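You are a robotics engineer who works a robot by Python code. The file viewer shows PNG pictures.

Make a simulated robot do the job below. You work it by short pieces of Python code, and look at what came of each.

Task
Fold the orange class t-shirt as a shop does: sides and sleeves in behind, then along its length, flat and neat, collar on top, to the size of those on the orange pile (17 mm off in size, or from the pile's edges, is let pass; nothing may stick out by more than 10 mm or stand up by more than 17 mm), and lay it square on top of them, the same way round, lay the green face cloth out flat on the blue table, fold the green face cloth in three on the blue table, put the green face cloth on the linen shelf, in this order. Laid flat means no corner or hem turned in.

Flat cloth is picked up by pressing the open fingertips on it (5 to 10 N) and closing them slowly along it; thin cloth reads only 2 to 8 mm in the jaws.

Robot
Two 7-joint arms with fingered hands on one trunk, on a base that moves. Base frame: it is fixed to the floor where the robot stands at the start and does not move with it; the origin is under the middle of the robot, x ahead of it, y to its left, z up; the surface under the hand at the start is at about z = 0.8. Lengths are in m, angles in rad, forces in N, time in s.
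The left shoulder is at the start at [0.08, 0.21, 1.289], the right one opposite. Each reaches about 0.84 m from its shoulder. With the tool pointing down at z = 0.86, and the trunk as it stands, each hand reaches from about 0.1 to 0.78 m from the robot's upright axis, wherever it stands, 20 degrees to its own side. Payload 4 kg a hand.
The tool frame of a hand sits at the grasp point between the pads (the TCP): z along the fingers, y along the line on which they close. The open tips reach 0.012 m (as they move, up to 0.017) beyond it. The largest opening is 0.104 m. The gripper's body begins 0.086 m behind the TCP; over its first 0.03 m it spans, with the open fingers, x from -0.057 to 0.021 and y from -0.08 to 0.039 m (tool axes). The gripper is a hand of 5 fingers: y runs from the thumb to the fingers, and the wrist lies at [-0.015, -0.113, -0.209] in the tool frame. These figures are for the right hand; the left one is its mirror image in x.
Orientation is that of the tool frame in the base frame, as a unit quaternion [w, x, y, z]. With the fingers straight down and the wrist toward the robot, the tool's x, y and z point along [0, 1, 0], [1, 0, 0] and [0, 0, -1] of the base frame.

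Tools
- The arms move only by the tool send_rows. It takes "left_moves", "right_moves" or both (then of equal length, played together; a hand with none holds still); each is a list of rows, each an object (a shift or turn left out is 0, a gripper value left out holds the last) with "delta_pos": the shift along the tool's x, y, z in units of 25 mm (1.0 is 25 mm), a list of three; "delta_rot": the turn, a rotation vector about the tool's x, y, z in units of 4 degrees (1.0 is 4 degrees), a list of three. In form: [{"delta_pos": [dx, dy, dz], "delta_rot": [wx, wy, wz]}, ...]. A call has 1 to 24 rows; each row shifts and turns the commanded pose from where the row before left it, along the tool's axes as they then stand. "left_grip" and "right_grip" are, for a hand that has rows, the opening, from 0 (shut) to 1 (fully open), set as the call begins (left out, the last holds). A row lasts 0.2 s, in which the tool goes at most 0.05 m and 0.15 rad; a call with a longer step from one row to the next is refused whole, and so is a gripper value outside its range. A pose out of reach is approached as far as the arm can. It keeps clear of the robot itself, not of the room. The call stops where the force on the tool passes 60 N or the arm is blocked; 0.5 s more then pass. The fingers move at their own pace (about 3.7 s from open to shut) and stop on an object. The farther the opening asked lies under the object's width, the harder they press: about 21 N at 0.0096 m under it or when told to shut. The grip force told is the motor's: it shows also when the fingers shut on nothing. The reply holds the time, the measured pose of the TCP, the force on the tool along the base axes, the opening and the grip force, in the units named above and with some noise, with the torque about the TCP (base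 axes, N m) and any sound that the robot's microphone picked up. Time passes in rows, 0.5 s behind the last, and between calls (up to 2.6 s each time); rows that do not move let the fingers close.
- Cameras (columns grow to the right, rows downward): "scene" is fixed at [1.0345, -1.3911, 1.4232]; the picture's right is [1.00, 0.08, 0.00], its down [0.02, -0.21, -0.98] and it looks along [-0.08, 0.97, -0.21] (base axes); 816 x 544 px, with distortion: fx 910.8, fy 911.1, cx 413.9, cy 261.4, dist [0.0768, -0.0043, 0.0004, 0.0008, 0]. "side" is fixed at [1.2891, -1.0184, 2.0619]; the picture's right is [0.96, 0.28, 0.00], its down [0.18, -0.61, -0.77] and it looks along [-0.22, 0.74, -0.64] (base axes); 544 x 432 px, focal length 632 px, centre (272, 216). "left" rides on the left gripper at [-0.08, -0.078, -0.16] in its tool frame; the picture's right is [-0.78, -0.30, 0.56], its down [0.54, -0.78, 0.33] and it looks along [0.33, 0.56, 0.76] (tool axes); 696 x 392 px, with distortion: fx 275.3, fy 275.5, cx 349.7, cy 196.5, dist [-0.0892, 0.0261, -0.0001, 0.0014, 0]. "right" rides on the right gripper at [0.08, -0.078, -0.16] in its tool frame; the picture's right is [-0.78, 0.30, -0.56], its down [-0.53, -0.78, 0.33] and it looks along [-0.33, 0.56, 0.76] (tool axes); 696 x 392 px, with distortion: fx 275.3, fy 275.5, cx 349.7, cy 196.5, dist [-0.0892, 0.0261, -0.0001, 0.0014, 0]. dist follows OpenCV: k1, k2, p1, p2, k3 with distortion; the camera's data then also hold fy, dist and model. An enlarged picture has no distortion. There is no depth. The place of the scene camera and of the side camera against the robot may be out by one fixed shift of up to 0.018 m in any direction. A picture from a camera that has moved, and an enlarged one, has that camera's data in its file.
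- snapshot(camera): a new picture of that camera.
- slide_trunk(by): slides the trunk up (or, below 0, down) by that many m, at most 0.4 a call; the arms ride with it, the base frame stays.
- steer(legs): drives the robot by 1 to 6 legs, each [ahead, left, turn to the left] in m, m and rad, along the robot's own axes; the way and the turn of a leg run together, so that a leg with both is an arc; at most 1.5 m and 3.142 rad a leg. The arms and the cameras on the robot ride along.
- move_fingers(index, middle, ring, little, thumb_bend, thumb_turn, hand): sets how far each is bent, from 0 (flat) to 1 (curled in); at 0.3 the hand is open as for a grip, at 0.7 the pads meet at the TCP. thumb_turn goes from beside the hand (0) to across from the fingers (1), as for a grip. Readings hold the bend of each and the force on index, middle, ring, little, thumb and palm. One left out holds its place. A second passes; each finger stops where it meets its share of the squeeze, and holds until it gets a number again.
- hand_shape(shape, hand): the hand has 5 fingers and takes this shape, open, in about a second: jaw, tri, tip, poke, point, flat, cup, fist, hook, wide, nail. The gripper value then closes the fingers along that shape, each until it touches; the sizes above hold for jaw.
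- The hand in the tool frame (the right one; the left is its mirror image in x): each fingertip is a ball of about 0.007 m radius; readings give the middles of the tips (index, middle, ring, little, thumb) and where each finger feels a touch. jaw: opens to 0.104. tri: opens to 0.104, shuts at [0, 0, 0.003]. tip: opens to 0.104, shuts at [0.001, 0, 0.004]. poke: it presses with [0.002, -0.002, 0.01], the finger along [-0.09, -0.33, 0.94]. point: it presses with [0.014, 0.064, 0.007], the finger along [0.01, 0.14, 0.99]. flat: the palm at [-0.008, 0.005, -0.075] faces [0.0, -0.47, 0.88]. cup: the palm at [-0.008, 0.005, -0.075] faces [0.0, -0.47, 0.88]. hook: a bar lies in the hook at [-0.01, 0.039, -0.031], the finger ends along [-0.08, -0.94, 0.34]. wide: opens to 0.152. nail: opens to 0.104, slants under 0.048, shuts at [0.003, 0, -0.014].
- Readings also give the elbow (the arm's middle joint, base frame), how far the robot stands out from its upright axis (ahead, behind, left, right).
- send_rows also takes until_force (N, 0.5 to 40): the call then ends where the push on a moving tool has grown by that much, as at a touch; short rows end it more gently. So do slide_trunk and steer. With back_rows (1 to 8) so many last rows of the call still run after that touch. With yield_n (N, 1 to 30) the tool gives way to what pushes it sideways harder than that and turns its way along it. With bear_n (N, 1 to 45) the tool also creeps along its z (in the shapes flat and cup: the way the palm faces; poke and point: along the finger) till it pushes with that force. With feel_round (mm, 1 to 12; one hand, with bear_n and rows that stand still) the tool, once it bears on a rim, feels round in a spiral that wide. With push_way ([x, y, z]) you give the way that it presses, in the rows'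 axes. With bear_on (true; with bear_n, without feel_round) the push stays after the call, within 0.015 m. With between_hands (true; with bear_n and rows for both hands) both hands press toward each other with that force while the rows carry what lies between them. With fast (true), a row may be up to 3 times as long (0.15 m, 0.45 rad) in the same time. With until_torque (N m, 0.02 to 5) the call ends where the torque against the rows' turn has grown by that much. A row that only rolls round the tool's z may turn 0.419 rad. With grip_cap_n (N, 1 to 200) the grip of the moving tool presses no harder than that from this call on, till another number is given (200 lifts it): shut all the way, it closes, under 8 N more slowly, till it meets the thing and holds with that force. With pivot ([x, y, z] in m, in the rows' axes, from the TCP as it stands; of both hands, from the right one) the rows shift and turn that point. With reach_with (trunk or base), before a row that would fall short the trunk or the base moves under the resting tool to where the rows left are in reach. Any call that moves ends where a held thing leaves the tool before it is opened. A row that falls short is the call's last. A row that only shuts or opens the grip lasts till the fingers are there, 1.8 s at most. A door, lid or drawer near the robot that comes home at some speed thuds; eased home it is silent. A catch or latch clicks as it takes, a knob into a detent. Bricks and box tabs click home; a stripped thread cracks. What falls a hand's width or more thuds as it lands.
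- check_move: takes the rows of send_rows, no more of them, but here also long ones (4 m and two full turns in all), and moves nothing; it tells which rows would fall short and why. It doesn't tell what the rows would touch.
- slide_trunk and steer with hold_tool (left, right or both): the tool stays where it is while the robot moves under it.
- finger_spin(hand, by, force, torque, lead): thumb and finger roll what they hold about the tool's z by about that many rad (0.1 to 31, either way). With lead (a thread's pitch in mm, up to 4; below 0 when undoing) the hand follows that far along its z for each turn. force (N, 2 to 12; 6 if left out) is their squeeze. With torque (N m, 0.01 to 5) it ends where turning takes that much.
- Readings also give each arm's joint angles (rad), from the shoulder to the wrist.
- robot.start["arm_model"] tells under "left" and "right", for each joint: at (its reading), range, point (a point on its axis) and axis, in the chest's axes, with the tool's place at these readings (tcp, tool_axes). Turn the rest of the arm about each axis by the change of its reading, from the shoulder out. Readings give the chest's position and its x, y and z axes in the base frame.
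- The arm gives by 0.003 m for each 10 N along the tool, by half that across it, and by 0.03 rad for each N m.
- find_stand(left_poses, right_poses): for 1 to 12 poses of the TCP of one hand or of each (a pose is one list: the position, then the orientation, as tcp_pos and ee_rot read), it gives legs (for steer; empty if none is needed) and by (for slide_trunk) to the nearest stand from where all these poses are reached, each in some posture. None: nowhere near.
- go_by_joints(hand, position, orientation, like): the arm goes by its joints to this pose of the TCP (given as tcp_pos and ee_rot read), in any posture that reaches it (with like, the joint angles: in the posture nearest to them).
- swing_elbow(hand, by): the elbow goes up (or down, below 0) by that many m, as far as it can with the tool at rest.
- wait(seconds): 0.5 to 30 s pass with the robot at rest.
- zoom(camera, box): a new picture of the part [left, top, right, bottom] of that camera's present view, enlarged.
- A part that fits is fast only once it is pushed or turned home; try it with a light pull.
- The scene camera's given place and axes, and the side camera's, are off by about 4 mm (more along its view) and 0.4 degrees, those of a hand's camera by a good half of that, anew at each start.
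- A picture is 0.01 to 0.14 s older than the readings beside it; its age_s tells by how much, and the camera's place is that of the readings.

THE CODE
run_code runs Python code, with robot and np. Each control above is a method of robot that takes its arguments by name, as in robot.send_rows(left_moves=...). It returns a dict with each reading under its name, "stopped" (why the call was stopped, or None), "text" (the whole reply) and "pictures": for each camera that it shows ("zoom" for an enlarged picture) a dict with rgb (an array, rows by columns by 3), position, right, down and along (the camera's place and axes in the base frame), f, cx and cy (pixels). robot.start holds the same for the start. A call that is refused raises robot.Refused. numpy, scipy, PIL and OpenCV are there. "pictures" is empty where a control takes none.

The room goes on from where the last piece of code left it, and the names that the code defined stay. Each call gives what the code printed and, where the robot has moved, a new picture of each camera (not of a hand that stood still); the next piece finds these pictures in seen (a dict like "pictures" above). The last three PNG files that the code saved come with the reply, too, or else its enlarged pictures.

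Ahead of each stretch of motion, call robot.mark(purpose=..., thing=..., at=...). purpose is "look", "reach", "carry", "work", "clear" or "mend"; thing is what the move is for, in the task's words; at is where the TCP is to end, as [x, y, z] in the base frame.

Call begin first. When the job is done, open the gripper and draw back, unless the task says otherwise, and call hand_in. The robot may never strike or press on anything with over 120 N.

Request:
begin()

```text
The code runs in /workdir/runs/start0.
time: 0.0
left_tcp_pos: [0.4474, 0.1977, 1.0744]
left_ee_rot: [0.0, 0.707, 0.708, 0.0]
left_force: [0.0, 0.0, 0.0]
left_wrist_torque: [0.0, 0.0, 0.0]
left_width: 0.1037
left_finger_force: 0.2
left_shape: jaw
left_bend: [0.3, 0.3, 0.3, 0.3, 0.3, 0.97]
left_finger forces: [0.1, 0.0, 0.0, 0.1, 0.0, 0.0]
left_fingertips: [[-0.0065, 0.0577, 0.0027], [0.0107, 0.0589, 0.0042], [0.0279, 0.0594, 0.0004], [0.043, 0.0563, -0.0188], [0.0002, -0.0586, 0.0022]]
left_joint angles: [0.981, 0.977, -1.22, 2.149, 0.672, -1.709, 0.757]
left_elbow: [0.201, 0.424, 1.115]
right_tcp_pos: [0.5701, -0.1731, 1.0794]
right_ee_rot: [-0.001, 0.707, 0.707, -0.001]
right_force: [0.0, 0.0, 0.0]
right_wrist_torque: [0.0, 0.0, 0.0]
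right_width: 0.1037
right_finger_force: 0.0
right_shape: jaw
right_bend: [0.3, 0.3, 0.3, 0.3, 0.3, 0.97]
right_finger forces: [0.1, 0.0, 0.0, 0.0, 0.0, 0.0]
right_fingertips: [[0.0057, 0.0587, 0.0024], [-0.0111, 0.0588, 0.0036], [-0.0277, 0.0589, 0.0002], [-0.0425, 0.0572, -0.019], [0.0014, -0.0594, 0.0022]]
right_joint angles: [0.18, 0.768, -0.323, 1.665, 0.147, -1.752, 0.206]
right_elbow: [0.271, -0.251, 1.06]
trunk travel left (down, up): [-0.664, 0.176]
robot x, y, heading: [0.0004, 0.0002, -0.001]
stands out: [0.65, 0.27, 0.5, 0.31]
chest position: [0.0034, 0.0005, 1.2884]
chest axes: [[1.0, 0.0, -0.0026], [0.0, 1.0, -0.0004], [0.0026, 0.0004, 1.0]]
at 0 s; pictures: scene, right, left, side
```

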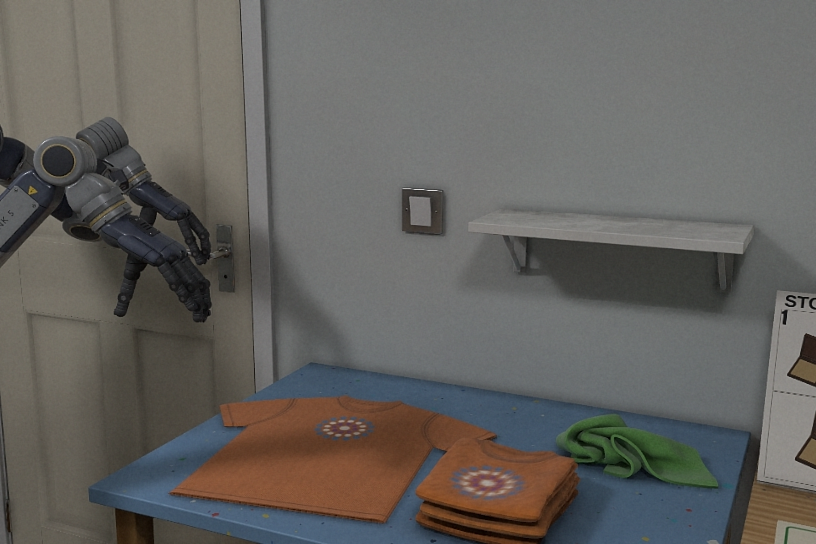

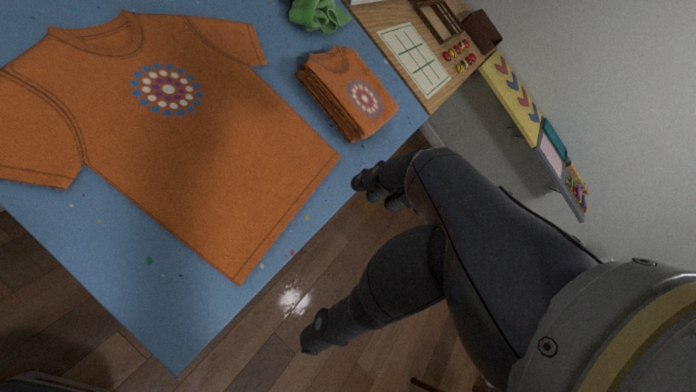

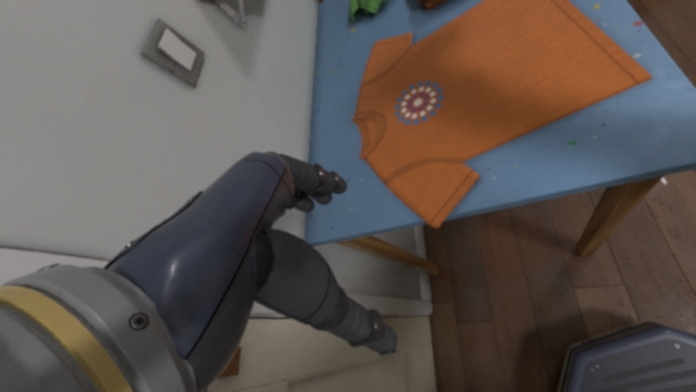

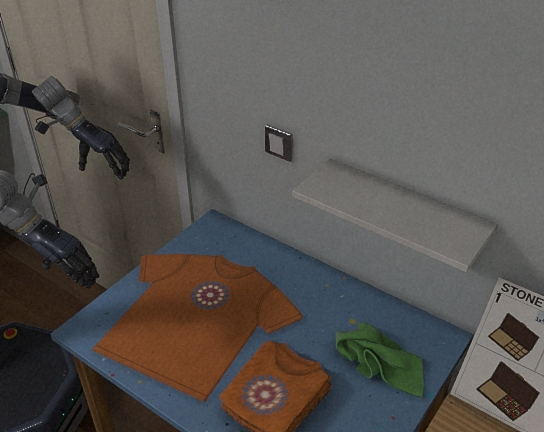

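```python
import numpy as np, cv2, json
from PIL import Image
s=robot.start
print(s.keys())
for k,p in s['pictures'].items():
    print(k,{a:(b if a!='rgb' else b.shape) for a,b in p.items()})
print(s['arm_model'])
z1=robot.zoom(camera='side',box=[40,200,320,432])
z2=robot.zoom(camera='side',box=[200,270,480,432])
z3=robot.zoom(camera='scene',box=[380,380,780,544])
```

```text
dict_keys(['stopped', 'text', 'time', 'left_tcp_pos', 'left_ee_rot', 'left_force', 'left_wrist_torque', 'left_width', 'left_finger_force', 'left_shape', 'left_bend', 'left_finger forces', 'left_fingertips', 'left_joint angles', 'left_elbow', 'right_tcp_pos', 'right_ee_rot', 'right_force', 'right_wrist_torque', 'right_width', 'right_finger_force', 'right_shape', 'right_bend', 'right_finger forces', 'right_fingertips', 'right_joint angles', 'right_elbow', 'trunk travel left (down, up)', 'robot x, y, heading', 'stands out', 'chest position', 'chest axes', 'pictures', 'arm_model'])
scene {'position': array([ 1.0345, -1.3911,  1.4232]), 'right': array([0.9968, 0.0801, 0.    ]), 'down': array([ 0.017 , -0.2119, -0.9771]), 'along': array([-0.0783,  0.974 , -0.2126]), 'f': 910.8, 'cx': 413.9, 'cy': 261.4, 'fy': 911.1, 'dist': array([ 0.0768, -0.0043,  0.0004,  0.0008,  0.    ]), 'model': 'radial', 'age_s': 0.08, 'rgb': (544, 816, 3)}
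right {'position': array([ 0.492 , -0.0926,  1.2398]), 'right': array([ 0.298 , -0.7759,  0.5561]), 'down': array([-0.777 , -0.5355, -0.3309]), 'along': array([ 0.5545, -0.3334, -0.7625]), 'f': 275.3, 'cx': 349.7, 'cy': 196.5, 'fy': 275.5, 'dist': array([-0.0892,  0.0261, -0.0001,  0.0014,  0.    ]), 'model': 'radial', 'age_s': 0.038, 'rgb': (392, 696, 3)}
left {'position': array([0.3702, 0.1167, 1.2345]), 'right': array([-0.2949, -0.7774, -0.5556]), 'down': array([-0.7784,  0.5327, -0.3322]), 'along': array([ 0.5542,  0.3346, -0.7622]), 'f': 275.3, 'cx': 349.7, 'cy': 196.5, 'fy': 275.5, 'dist': array([-0.0892,  0.0261, -0.0001,  0.0014,  0.    ]), 'model': 'radial', 'age_s': 0.05, 'rgb': (392, 696, 3)}
side {'position': array([ 1.2891, -1.0184,  2.0619]), 'right': array([0.9592, 0.2827, 0.    ]), 'down': array([ 0.1797, -0.6097, -0.772 ]), 'along': array([-0.2182,  0.7406, -0.6356]), 'f': 632.0, 'cx': 272.0, 'cy': 216.0, 'age_s': 0.086, 'rgb': (432, 544, 3)}
{'left': {'at': [0.98018, 0.97773, -1.21929, 2.1485, 0.6723, -1.7092, 0.758], 'range': [[-1.8675, 1.8675], [-1.15192, 2.16421], [-2.56563, 2.56563], [0.03491, 2.56563], [-2.86234, 2.86234], [-2.00713, 2.00713], [-3.00197, 3.00197]], 'point': [[0.0765, 0.2094, 0.0704], [0.0766, 0.2095, 0.0004], [0.1183, 0.2715, -0.0498], [0.1979, 0.4234, -0.1726], [0.2274, 0.3505, -0.114], [0.3273, 0.2117, -0.0028], [0.3697, 0.2118, -0.0585]], 'axis': [[-0.0026, -0.0004, 1.0], [0.8306, -0.5569, 0.0019], [-0.4632, -0.689, 0.5574], [-0.0043, -0.6272, -0.7788], [-0.4895, 0.6804, -0.5453], [-0.5464, -0.7267, -0.4163], [-0.6055, -0.0007, 0.7958]], 'slides': [False, False, False, False, False, False, False], 'tcp': [0.4418, 0.1968, -0.2115], 'tool_axes': [[-0.001, 1.0, 0.0], [1.0, 0.001, 0.0047], [0.0047, 0.0, -1.0]]}, 'right': {'at': [0.17977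, 0.76864, -0.32236, 1.66522, 0.14643, -1.75196, 0.20595], 'range': [[-1.8675, 1.8675], [-1.15192, 2.16421], [-2.56563, 2.56563], [0.03491, 2.56563], [-2.86234, 2.86234], [-2.00713, 2.00713], [-3.00197, 3.00197]], 'point': [[0.0765, -0.2106, 0.0702], [0.0766, -0.2105, 0.0002], [0.1384, -0.2217, -0.0643], [0.2679, -0.2515, -0.2282], [0.316, -0.2302, -0.1454], [0.4502, -0.1893, 0.0027], [0.4925, -0.1892, -0.0531]], 'axis': [[0.0026, 0.0004, -1.0], [-0.1788, -0.9839, -0.0009], [0.6858, -0.124, -0.7172], [0.0539, -0.974, 0.22], [0.6579, 0.2004, 0.726], [0.1629, -0.979, 0.1225], [0.6048, 0.001, -0.7964]], 'slides': [False, False, False, False, False, False, False], 'tcp': [0.5644, -0.1741, -0.2061], 'tool_axes': [[0.0, 1.0, 0.0012], [1.0, 0.0, 0.0037], [0.0037, 0.0012, -1.0]]}}
at 0 s; pictures: 002_zoom.png, 003_zoom.png, 004_zoom.png
```

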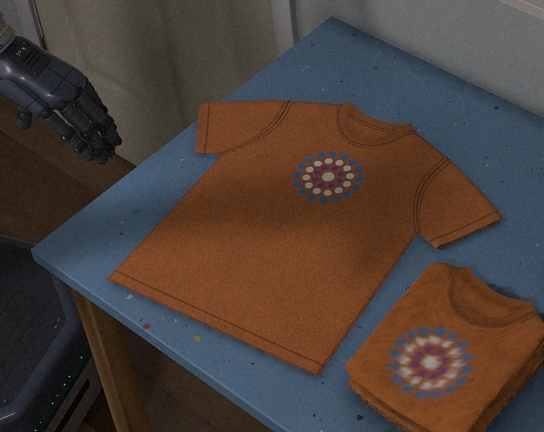

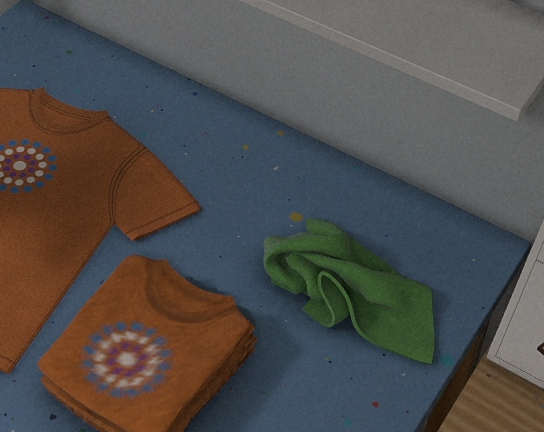

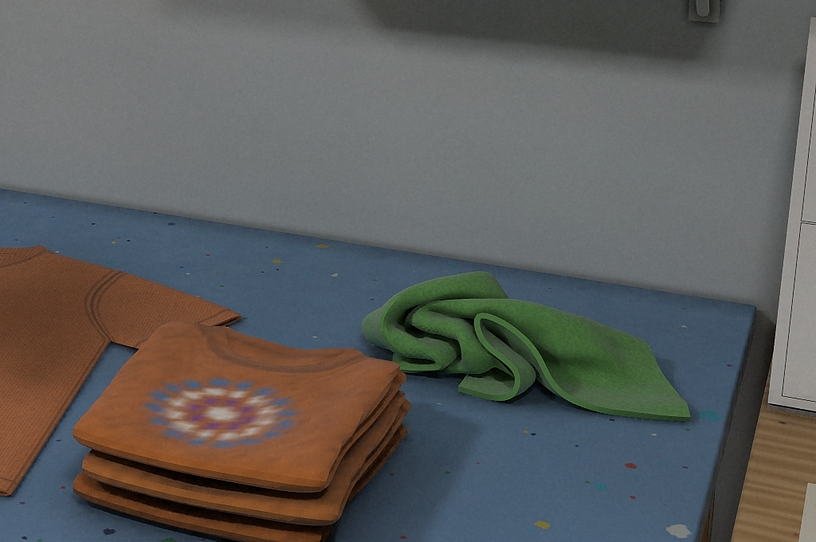

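```python
from scipy.spatial.transform import Rotation as Rot
from scipy.optimize import least_squares
P0=dict(s['pictures'])
def Kd(p):
    K=np.array([[p['f'],0,p['cx']],[0,p.get('fy',p['f']),p['cy']],[0,0,1.]])
    d=np.array(p['dist'],float) if p.get('dist') is not None else np.zeros(5)
    return K,d
def Rc(p): return np.array([p['right'],p['down'],p['along']],float)
def ray(p,uv):
    K,d=Kd(p)
    n=cv2.undistortPointsIter(np.array([[uv]],float),K,d,None,None,(3,50,1e-9))[0,0]
    v=Rc(p).T@np.array([n[0],n[1],1.]); return np.array(p['position'],float),v/np.linalg.norm(v)
def onz(p,uv,z):
    o,v=ray(p,uv); return o+v*(z-o[2])/v[2]
def proj(p,X):
    K,d=Kd(p); X=np.atleast_2d(X).astype(float)
    Xc=(X-p['position'])@Rc(p).T
    return cv2.projectPoints(Xc,np.zeros(3),np.zeros(3),K,d)[0][:,0]
def tri(obs):
    A=np.zeros((3,3));b=np.zeros(3);L=[]
    for p,uv in obs:
        o,v=ray(p,uv);M=np.eye(3)-np.outer(v,v);A+=M;b+=M@o;L.append((o,M))
    X=np.linalg.solve(A,b)
    return X,[round(float(np.linalg.norm(M@(X-o)))*1000,1) for o,M in L]
np.set_printoptions(precision=4,suppress=True,linewidth=150)
sc,sd,rc,lc=P0['scene'],P0['side'],P0['right'],P0['left']
print('near-left', tri([(sc,(89,489)),(sd,(52,333)),(rc,(178,375))]))
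print('far-left', tri([(sc,(310,363)),(sd,(212,210)),(lc,(308,244))]))
print('far-right', tri([(sc,(750,433)),(sd,(472,334))]))
print('hemL', tri([(sc,(170,492)),(sd,(94,349)),(rc,(240,284)),(lc,(651,77))]))
print('hemR', tri([(sc,(386,521)),(sd,(205,400)),(rc,(340,156))]))
print('logo', tri([(sc,(345,428)),(sd,(210,295)),(rc,(166,89)),(lc,(420,102))]))
print('pile logo', tri([(sc,(487,482)),(sd,(266,394)),(rc,(365,98))]))
print('shelf', tri([(sc,(469,223)),(sd,(293,191))]),tri([(sc,(744,243)),(sd,(468,265))]),tri([(sc,(753,226)),(sd,(496,225))]),tri([(sc,(500,209)),(sd,(331,164))]))
for k in P0: Image.fromarray(P0[k]['rgb']).save(f'/tmp/start_{k}.png')
```

```text
near-left (array([ 0.4393, -0.1522,  0.7921]), [5.5, 3.3, 6.9])
far-left (array([0.6576, 0.4487, 0.7881]), [8.4, 5.5, 4.7])
far-right (array([1.4861, 0.139 , 0.7991]), [5.0, 5.0])
hemL (array([ 0.57  , -0.1698,  0.7967]), [6.4, 4.8, 5.2, 2.3])
hemR (array([ 0.8968, -0.2308,  0.7954]), [6.8, 3.1, 4.4])
logo (array([0.7876, 0.0913, 0.7945]), [8.3, 5.9, 7.1, 3.7])
pile logo (array([ 1.0389, -0.2107,  0.8501]), [4.4, 3.0, 2.5])
shelf (array([1.0032, 0.1352, 1.1592]), [2.5, 2.5]) (array([ 1.4138, -0.0064,  1.1589]), [4.0, 4.0]) (array([1.4664, 0.1408, 1.1593]), [4.2, 4.2]) (array([1.0612, 0.2694, 1.1611]), [2.0, 2.0])
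at 0 s; pictures: start_right.png, start_left.png, start_side.png
```

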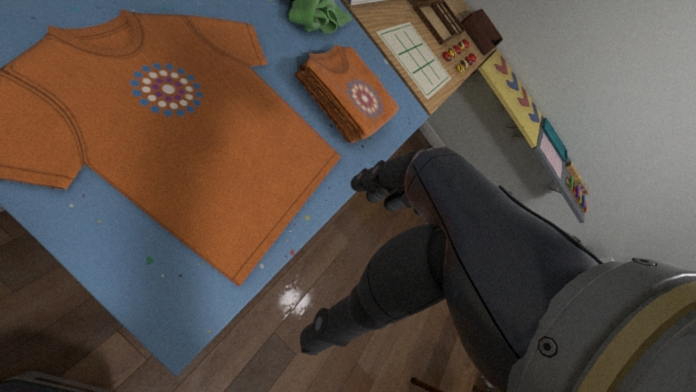

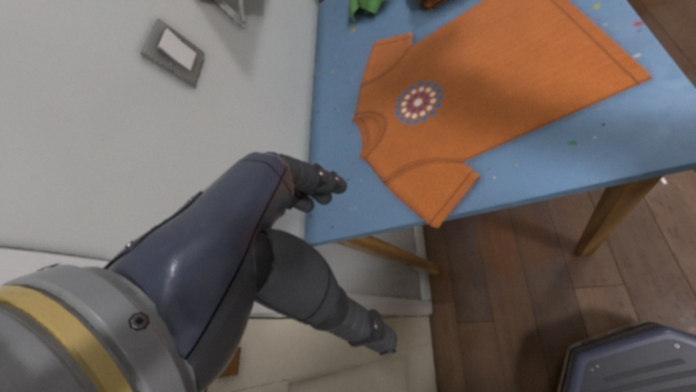

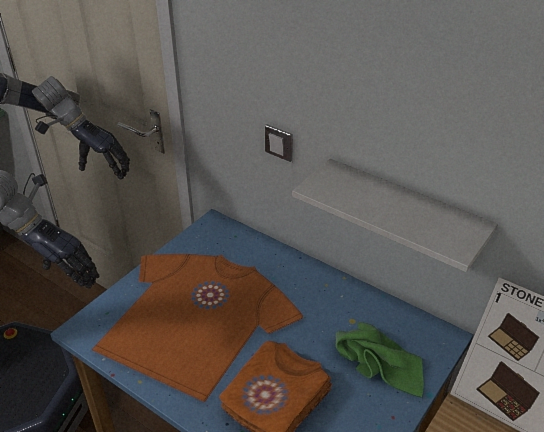

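```python
def zoom(cam,box):
    return robot.zoom(camera=cam,box=[int(b) for b in box])['pictures']['zoom']
TH=np.radians(-20.2); TO=np.array([0.44,-0.152])
def T2B(u,v,z=None):
    c,s_=np.cos(TH),np.sin(TH)
    p=TO+np.array([c*u-s_*v,s_*u+c*v])
    return p if z is None else np.array([p[0],p[1],z])
def B2T(p):
    c,s_=np.cos(TH),np.sin(TH); d=np.array(p[:2])-TO
    r=np.array([c*d[0]+s_*d[1],-s_*d[0]+c*d[1]])
    return r if len(p)==2 else np.array([r[0],r[1],p[2]])
def ortho(ps,z,ur=(-0.05,0.95),vr=(-0.1,0.7),res=0.001,grid=0.05,gain=1.5):
    if isinstance(ps,dict): ps=[ps]
    us=np.arange(ur[0],ur[1],res); vs=np.arange(vr[1],vr[0],-res)
    U,V=np.meshgrid(us,vs); c,s_=np.cos(TH),np.sin(TH)
    X=np.stack([TO[0]+c*U-s_*V,TO[1]+s_*U+c*V,np.full_like(U,z)],-1).reshape(-1,3)
    out=np.zeros(U.shape+(3,),np.uint8)
    for p in ps:
        Xc=(X-p['position'])@Rc(p).T
        K,d=Kd(p); x=Xc[:,0]/Xc[:,2]; y=Xc[:,1]/Xc[:,2]; r2=x*x+y*y
        rad=1+d[0]*r2+d[1]*r2*r2
        xd=x*rad+2*d[2]*x*y+d[3]*(r2+2*x*x); yd=y*rad+d[2]*(r2+2*y*y)+2*d[3]*x*y
        mx=(K[0,0]*xd+K[0,2]).reshape(U.shape).astype(np.float32); my=(K[1,1]*yd+K[1,2]).reshape(U.shape).astype(np.float32)
        h,w=p['rgb'].shape[:2]
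        ok=(Xc[:,2].reshape(U.shape)>0.02)&(mx>=0)&(mx<=w-1)&(my>=0)&(my<=h-1)
        im=cv2.remap(p['rgb'],mx,my,cv2.INTER_CUBIC)
        out[ok]=im[ok]
    out=np.clip(out.astype(float)*gain,0,255).astype(np.uint8)
    if grid:
        ov=out.copy()
        for u in np.arange(np.ceil(ur[0]/grid-1e-6)*grid,ur[1],grid):
            x=int(round((u-ur[0])/res)); cv2.line(ov,(x,0),(x,out.shape[0]),(255,255,255),1)
        for v in np.arange(np.ceil(vr[0]/grid-1e-6)*grid,vr[1],grid):
            y=int(round((vr[1]-v)/res)); cv2.line(ov,(0,y),(out.shape[1],y),(255,255,255),1)
        out=cv2.addWeighted(ov,0.25,out,0.75,0)
        for u in np.arange(np.ceil(ur[0]/grid-1e-6)*grid,ur[1],grid):
            x=int(round((u-ur[0])/res)); cv2.putText(out,f'{u:.2f}',(x+1,11),0,0.35,(255,255,0),1)
        for v in np.arange(np.ceil(vr[0]/grid-1e-6)*grid,vr[1],grid):
            y=int(round((vr[1]-v)/res)); cv2.putText(out,f'{v:.2f}',(1,y-2),0,0.35,(255,255,0),1)
    return out
def save(a,n): Image.fromarray(a).save(n)
def tiles(cam,box,nx,ny):
    l,t,r,b=box; w=(r-l)/nx; h=(b-t)/ny
    return [zoom(cam,[max(l,l+i*w-3),max(t,t+j*h-3),min(r,l+(i+1)*w+3),min(b,t+(j+1)*h+3)]) for i in range(nx) for j in range(ny)]
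Tsd=tiles('side',[40,200,490,432],3,2)
Trc=tiles('right',[0,0,450,392],2,3)
print({a:(b if a!='rgb' else b.shape) for a,b in Tsd[0].items()})
save(ortho([sd]+Tsd,0.795),'o_side.png')
save(ortho([rc]+Trc,0.795),'o_right.png')
save(ortho([lc],0.795,gain=1.2),'o_left.png')
```

```text
{'position': array([ 1.2891, -1.0184,  2.0619]), 'right': array([0.9592, 0.2827, 0.    ]), 'down': array([ 0.1797, -0.6097, -0.772 ]), 'along': array([-0.2182,  0.7406, -0.6356]), 'f': 2247.1, 'cx': 824.9, 'cy': 61.3, 'age_s': 0.086, 'rgb': (432, 544, 3)}
at 0 s; pictures: o_side.png, o_right.png, o_left.png
```

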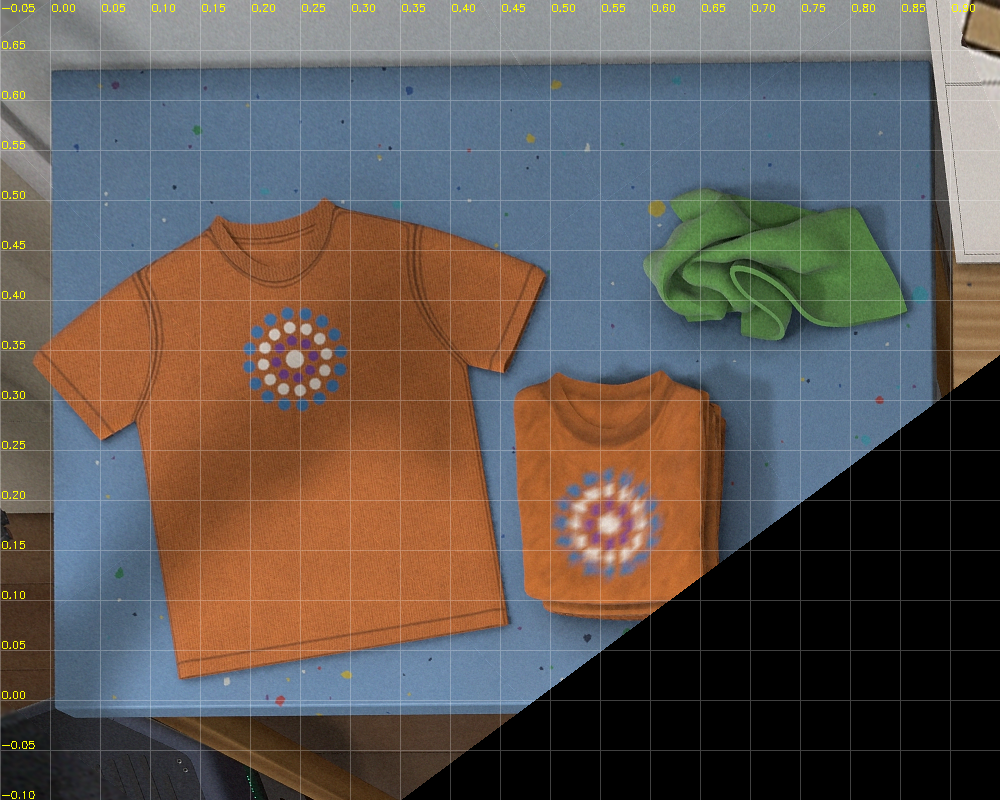

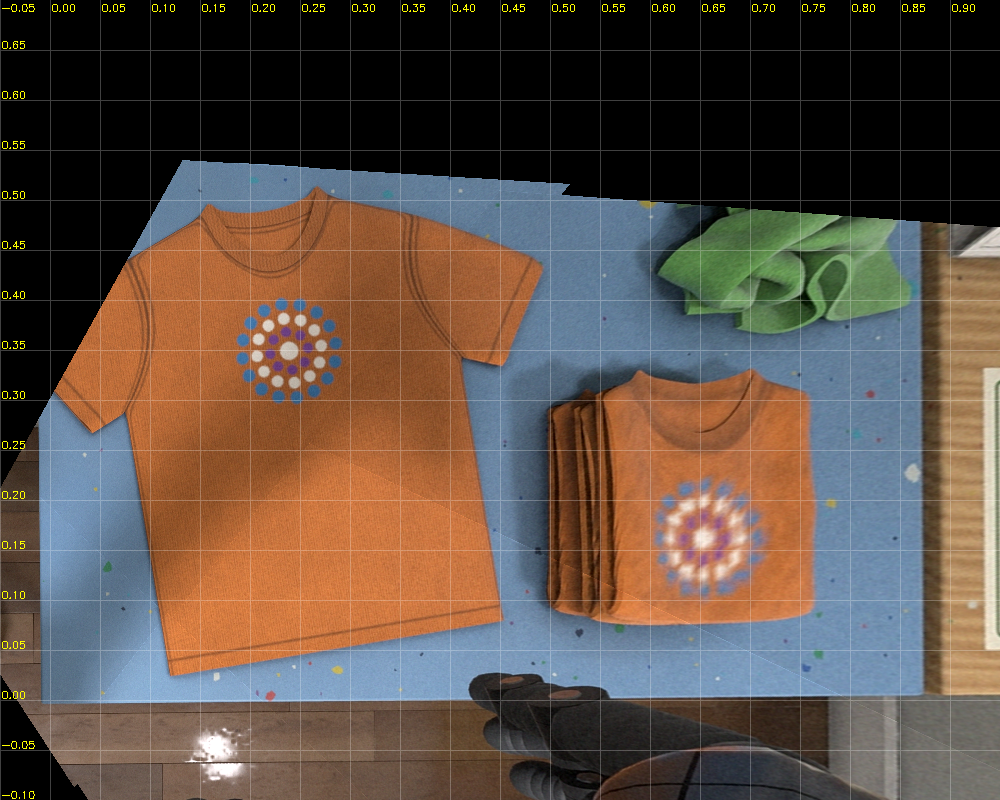

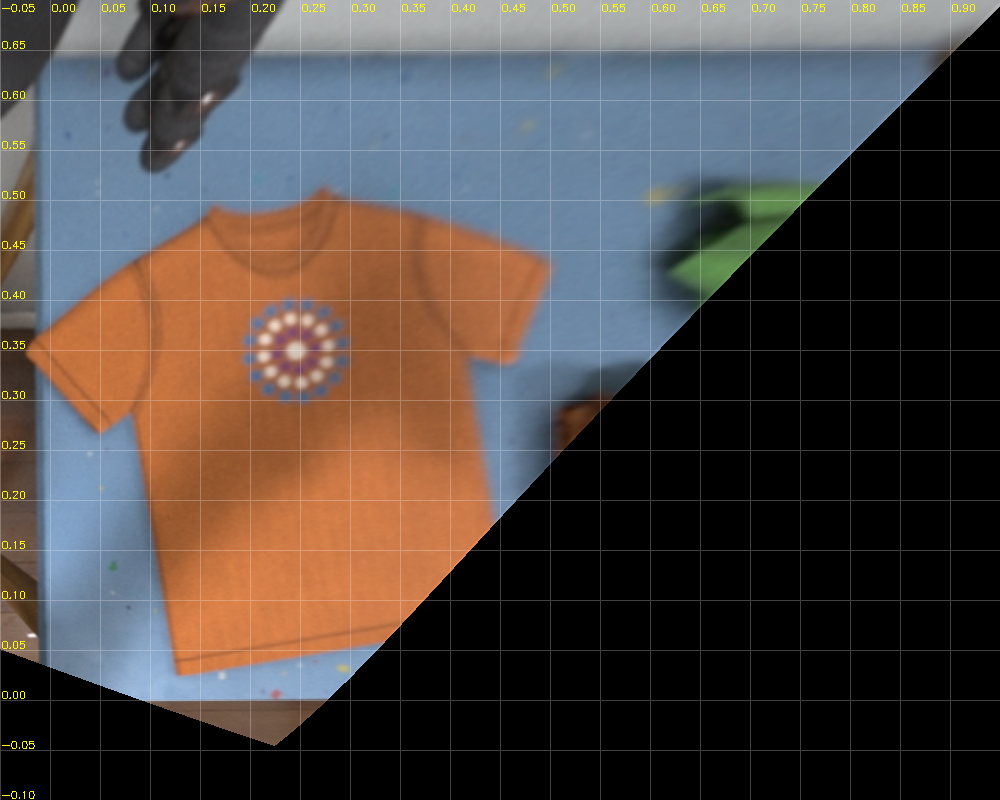

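```python
def br(a,g=1.6): return np.clip(a.astype(float)*g,0,255).astype(np.uint8)
a=zoom('scene',[400,420,590,544]); save(br(a['rgb']),'a.png')
b=zoom('scene',[300,380,440,470]); save(br(b['rgb']),'b.png')
c=zoom('right',[280,30,440,150]); save(br(c['rgb'],1.4),'c.png')
```

```text
at 0 s; pictures: a.png, b.png, c.png
```

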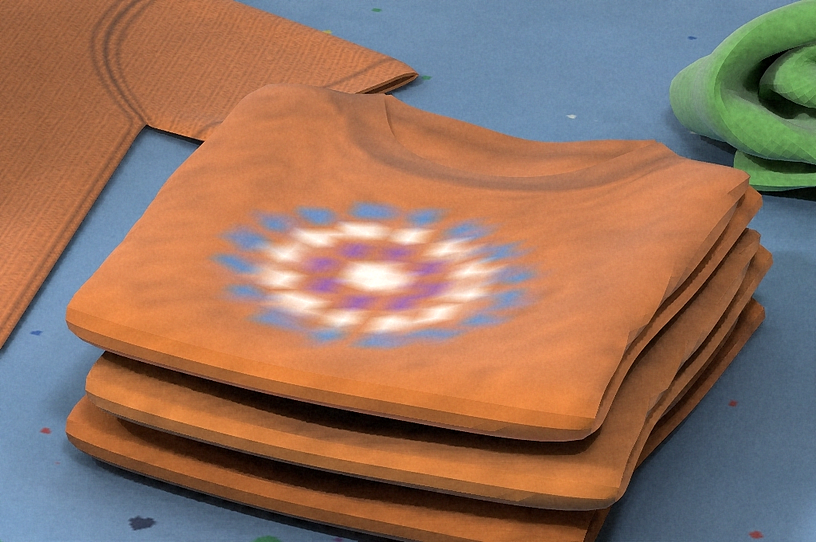

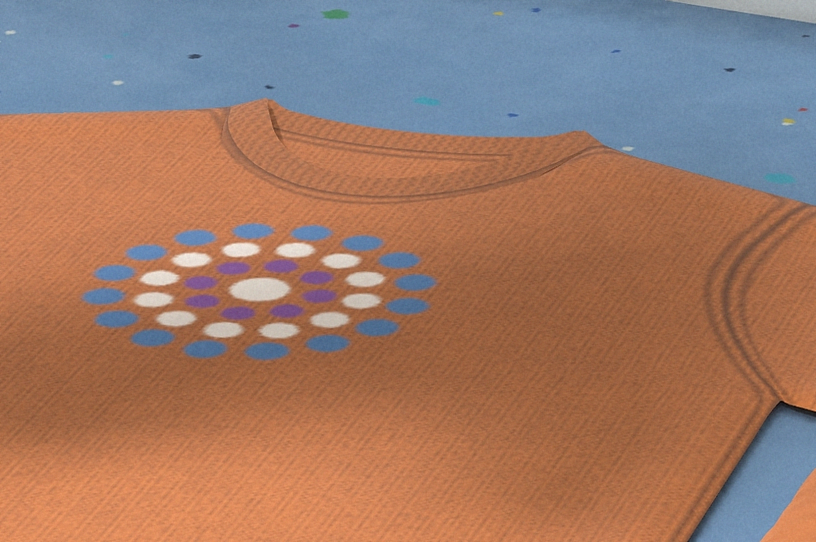

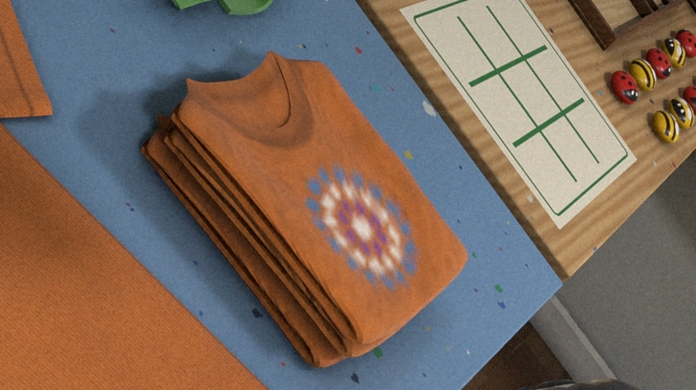

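```python
Tsc=tiles('scene',[80,350,770,544],4,2)
Tlc=tiles('left',[300,0,696,260],2,2)
O={'side':ortho([sd]+Tsd,0.795,grid=0,gain=1),'scene':ortho([sc]+Tsc,0.795,grid=0,gain=1),'right':ortho([rc]+Trc,0.795,grid=0,gain=1),'left':ortho([lc]+Tlc,0.795,grid=0,gain=1)}
def speck(im,u,v,ur=(-0.05,0.95),vr=(-0.1,0.7),res=0.001,R=11):
    x=int(round((u-ur[0])/res)); y=int(round((vr[1]-v)/res))
    pa=cv2.GaussianBlur(im[y-R-6:y+R+7,x-R-6:x+R+7].astype(np.float32),(0,0),1.2)[6:-6,6:-6]
    if pa.min()<3: return None
    bg=np.median(pa.reshape(-1,3),0); d=np.linalg.norm(pa-bg,axis=2)
    m=(d>0.55*d.max()).astype(np.uint8); n,lab=cv2.connectedComponents(m)
    iy,ix=np.unravel_index(d.argmax(),d.shape); w=d*(lab==lab[iy,ix])
    yy,xx=np.mgrid[-R:R+1,-R:R+1]
    return np.array([ur[0]+(x+(w*xx).sum()/w.sum())*res, vr[1]-(y+(w*yy).sum()/w.sum())*res]),d.max()
save(ortho([sc]+Tsc,0.795),'o_scene.png')
```

```text
at 0 s; pictures: o_scene.png
```

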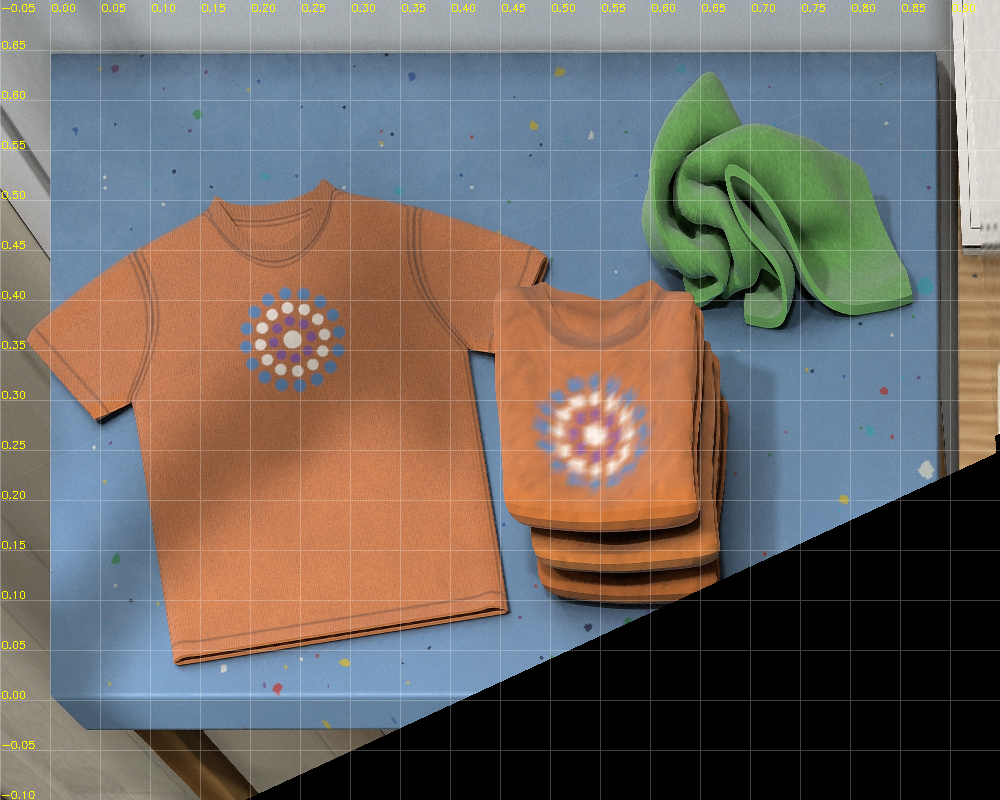

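```python
SP={'side':dict(r1=(280,700),y1=(347,675),w1=(227,681),g1=(119,573),w2=(97,463),d1=(587,638),r2=(880,400),g2=(197,130),b1=(409,90),y2=(556,85),y3=(530,138),w3=(587,147),p1=(115,85),b2=(76,147),logo=(295,359)),
'scene':dict(r1=(277,688),y1=(345,662),w1=(223,668),g1=(116,559),w2=(94,449),d1=(588,627),r2=(884,391),g2=(197,114),b1=(412,76),y2=(560,72),y3=(534,125),w3=(591,135),p1=(115,68),b2=(75,130),w4=(926,469),y4=(843,499),logo=(292,339)),
'right':dict(r1=(270,696),y1=(337,670),w1=(216,676),g1=(107,567),w2=(85,455),d1=(579,632),r2=(870,394),w4=(912,472),y4=(831,503),logo=(289,350)),
'left':dict(r1=(276,694),y1=(343,668),w1=(222,675),g1=(113,566),w2=(90,453),b2=(68,135),y3=(528,125),logo=(296,351))}
obs=[]
for c,dd in SP.items():
    for n,(x,y) in dd.items():
        uv=np.array([-0.05+x*0.001,0.7-y*0.001])
        if n!='logo':
            r=speck(O[c],*uv,R=8)
            if r is not None and np.linalg.norm(r[0]-uv)<0.003: uv=r[0]
        obs.append((c,n,proj(P0[c],T2B(*uv,0.795))[0]))
obs+= [('scene','plogo',proj(sc,T2B(-0.05+.595,0.7-.435,0.795))[0]),('side','plogo',proj(sd,T2B(-0.05+.609,0.7-.524,0.795))[0]),('right','plogo',proj(rc,T2B(-0.05+.704,0.7-.538,0.795))[0])]
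names=sorted({o[1] for o in obs}); cams=['scene','side','right','left']
def adj(p,dp,dr):
    q=dict(p); R=Rot.from_rotvec(dr).as_matrix()
    q['position']=p['position']+dp
    for k in('right','down','along'): q[k]=R@p[k]
    return q
def unpack(x):
    sh=x[:3]; C={c:adj(P0[c],x[3+6*i:6+6*i]+(sh if i<2 else 0),x[6+6*i:9+6*i]) for i,c in enumerate(cams)}
    zt=x[27]; pts={n:np.array([x[30+2*i],x[31+2*i],zt+(x[28] if n=='logo' else x[29] if n=='plogo' else 0)]) for i,n in enumerate(names)}
    return C,pts
def res(x):
    C,pts=unpack(x); r=[]
    for c,n,uv in obs: r+=list((proj(C[c],pts[n])[0]-uv)/(0.25 if c!='left' else 0.4))
    r+=list(x[:3]/0.009)
    for i in range(4):
        k=1 if i<2 else 0.55
        r+=list(x[3+6*i:6+6*i]/(0.003*k))+list(x[6+6*i:9+6*i]/(0.005*k))
    return np.array(r)
x0=np.zeros(30+2*len(names)); x0[27]=0.795;x0[28]=0.004;x0[29]=0.055
for i,n in enumerate(names):
    o=[o for o in obs if o[1]==n][0]; x0[30+2*i:32+2*i]=onz(P0[o[0]],o[2],0.795)[:2]
sol=least_squares(res,x0); X=sol.x; C,PTS=unpack(X)
print('rms',np.sqrt(np.mean(sol.fun**2)),'shift',X[:3],'zt',X[27:30], 'sd',np.sqrt(np.diag(np.linalg.inv(sol.jac.T@sol.jac)))[27:32])
for i,c in enumerate(cams): print(c,X[3+6*i:6+6*i],np.degrees(X[6+6*i:9+6*i]))
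for n in names: print(n,B2T(PTS[n]))
CAL={c:(X[3+6*i:6+6*i]+(X[:3] if i<2 else 0),X[6+6*i:9+6*i]) for i,c in enumerate(cams)}
ZT=X[27]
save(ortho([adj(p,*CAL['side']) for p in [sd]+Tsd],ZT+0.004),'a.png')
save(ortho([adj(p,*CAL['right']) for p in [rc]+Trc],ZT+X[29],ur=(0.43,0.73),vr=(0.03,0.36),res=0.0005,grid=0.02),'b.png')
save(ortho([adj(p,*CAL['side']) for p in [sd]+Tsd],ZT+X[29],ur=(0.43,0.73),vr=(0.03,0.36),res=0.0005,grid=0.02),'c.png')
```

```text
rms 0.36040710832585676 shift [-0.004   0.0052 -0.0009] zt [0.7991 0.0041 0.0558] sd [0.0024 0.0005 0.0005 0.0026 0.0025]
scene [-0.0009  0.0012 -0.002 ] [ 0.1204 -0.076   0.3509]
side [ 0.0005 -0.0006  0.0019] [0.1873 0.0921 0.0469]
right [ 0.0007  0.0003 -0.0009] [-0.0943 -0.241   0.0137]
left [-0.0006 -0.0005  0.0009] [-0.0126  0.0946 -0.1356]
b1 [0.3487 0.6175 0.7991]
b2 [0.015  0.561  0.7991]
d1 [0.5285 0.0686 0.7991]
g1 [0.0595 0.1329 0.7991]
g2 [0.1362 0.5777 0.7991]
logo [0.2375 0.3451 0.8032]
p1 [0.0537 0.6231 0.7991]
plogo [0.574  0.151  0.8549]
r1 [0.2209 0.0057 0.7991]
r2 [0.8203 0.3062 0.7991]
w1 [0.1673 0.0249 0.7991]
w2 [0.0367 0.2443 0.7991]
w3 [0.5274 0.5594 0.7991]
w4 [0.863  0.2283 0.7991]
y1 [0.2874 0.0315 0.7991]
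y2 [0.4958 0.6227 0.7991]
y3 [0.4704 0.5687 0.7991]
y4 [0.7813 0.1977 0.7991]
at 0 s; pictures: a.png, b.png, c.png
```

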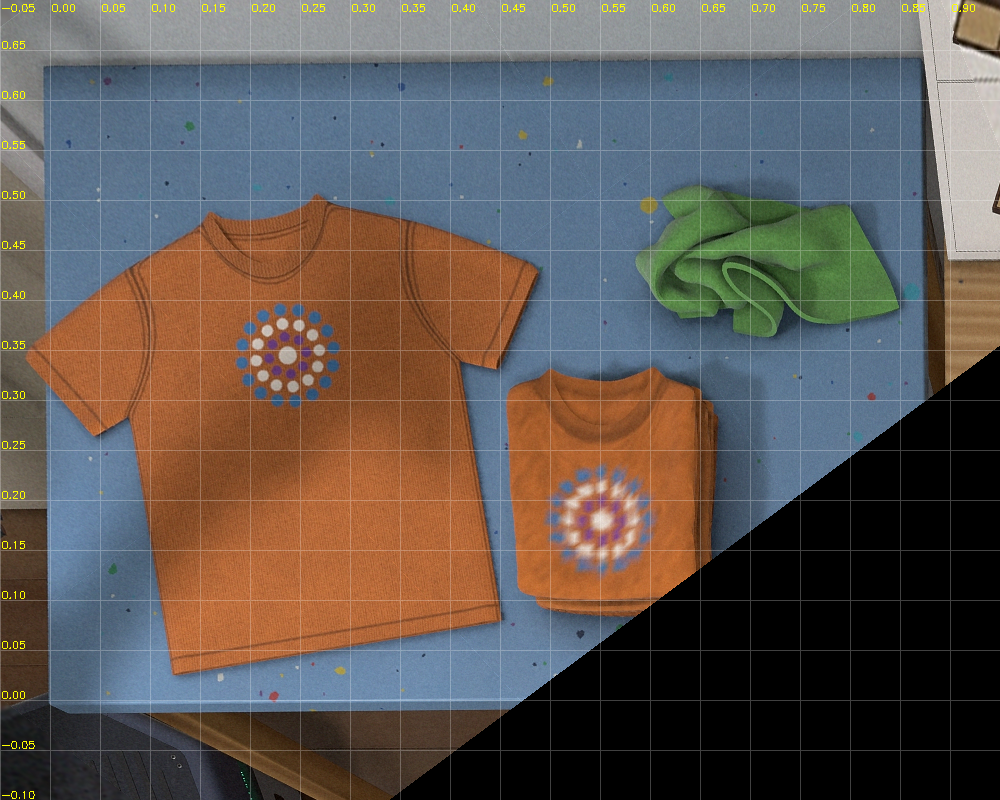

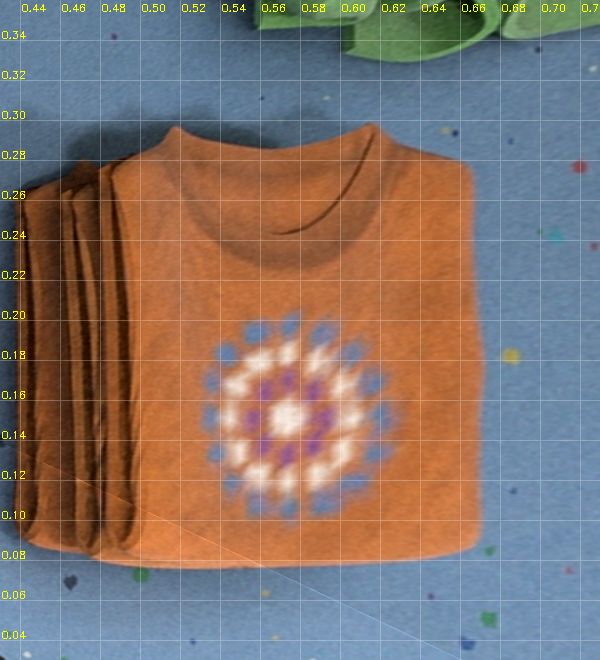

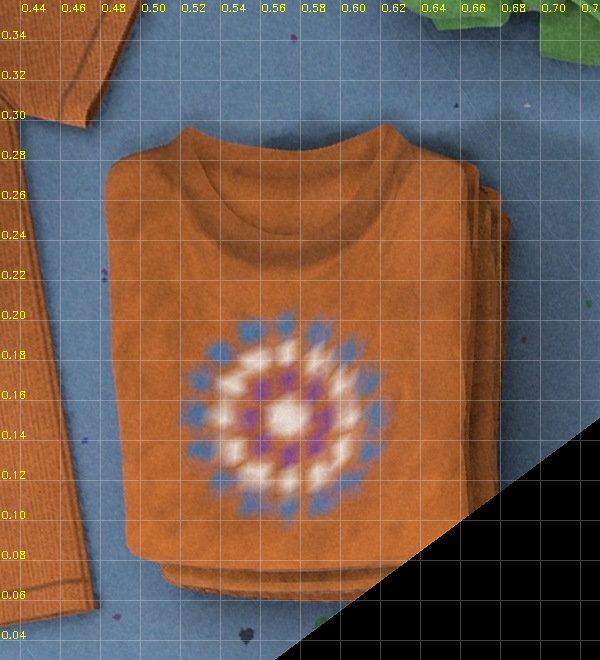

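```python
save(ortho([adj(rc,*CAL['right']),adj(lc,*CAL['left'])],0.0,ur=(-1.2,1.6),vr=(-1.6,0.8),res=0.003,grid=0.2,gain=2),'a.png')
b=zoom('right',[330,260,560,392]); save(br(b['rgb'],2.5),'b.png')
c=zoom('side',[0,290,180,432]); save(br(c['rgb'],2.5),'c.png')
def Rdown(yaw,pitch=0,roll=0):
    # yaw: direction of tool y (thumb->fingers) in table frame, degrees from +u
    a=np.radians(yaw)+TH
    y=np.array([np.cos(a),np.sin(a),0]); z=np.array([0,0,-1.]); x=np.cross(y,z)
    return np.stack([x,y,z],1)@Rot.from_euler('xy',[pitch,roll],degrees=True).as_matrix()
def q_of(R):
    q=Rot.from_matrix(R).as_quat(); return [float(q[3]),float(q[0]),float(q[1]),float(q[2])]
def R_of(q): return Rot.from_quat([q[1],q[2],q[3],q[0]]).as_matrix()
def pose(u,v,z,R): return [float(a) for a in T2B(u,v,z)]+q_of(R)
r=robot.find_stand(left_poses=[pose(0.085,0.43,0.81,Rdown(90)),pose(0.09,0.08,0.81,Rdown(90)),pose(0.06,0.48,0.81,Rdown(90))],right_poses=[pose(0.36,0.47,0.81,Rdown(90)),pose(0.37,0.08,0.81,Rdown(90)),pose(0.58,0.28,0.87,Rdown(90))])
print(r)
```

```text
{'stopped': None, 'text': 'legs: [[0.75, -0.3, 0.0], [0.0, 0.0, 1.047]]\nby: 0.0', 'legs': [[0.75, -0.3, 0.0], [0.0, 0.0, 1.047]], 'by': 0.0, 'pictures': {}}
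at 0 s; pictures: scene, side, a.png, b.png, c.png
```

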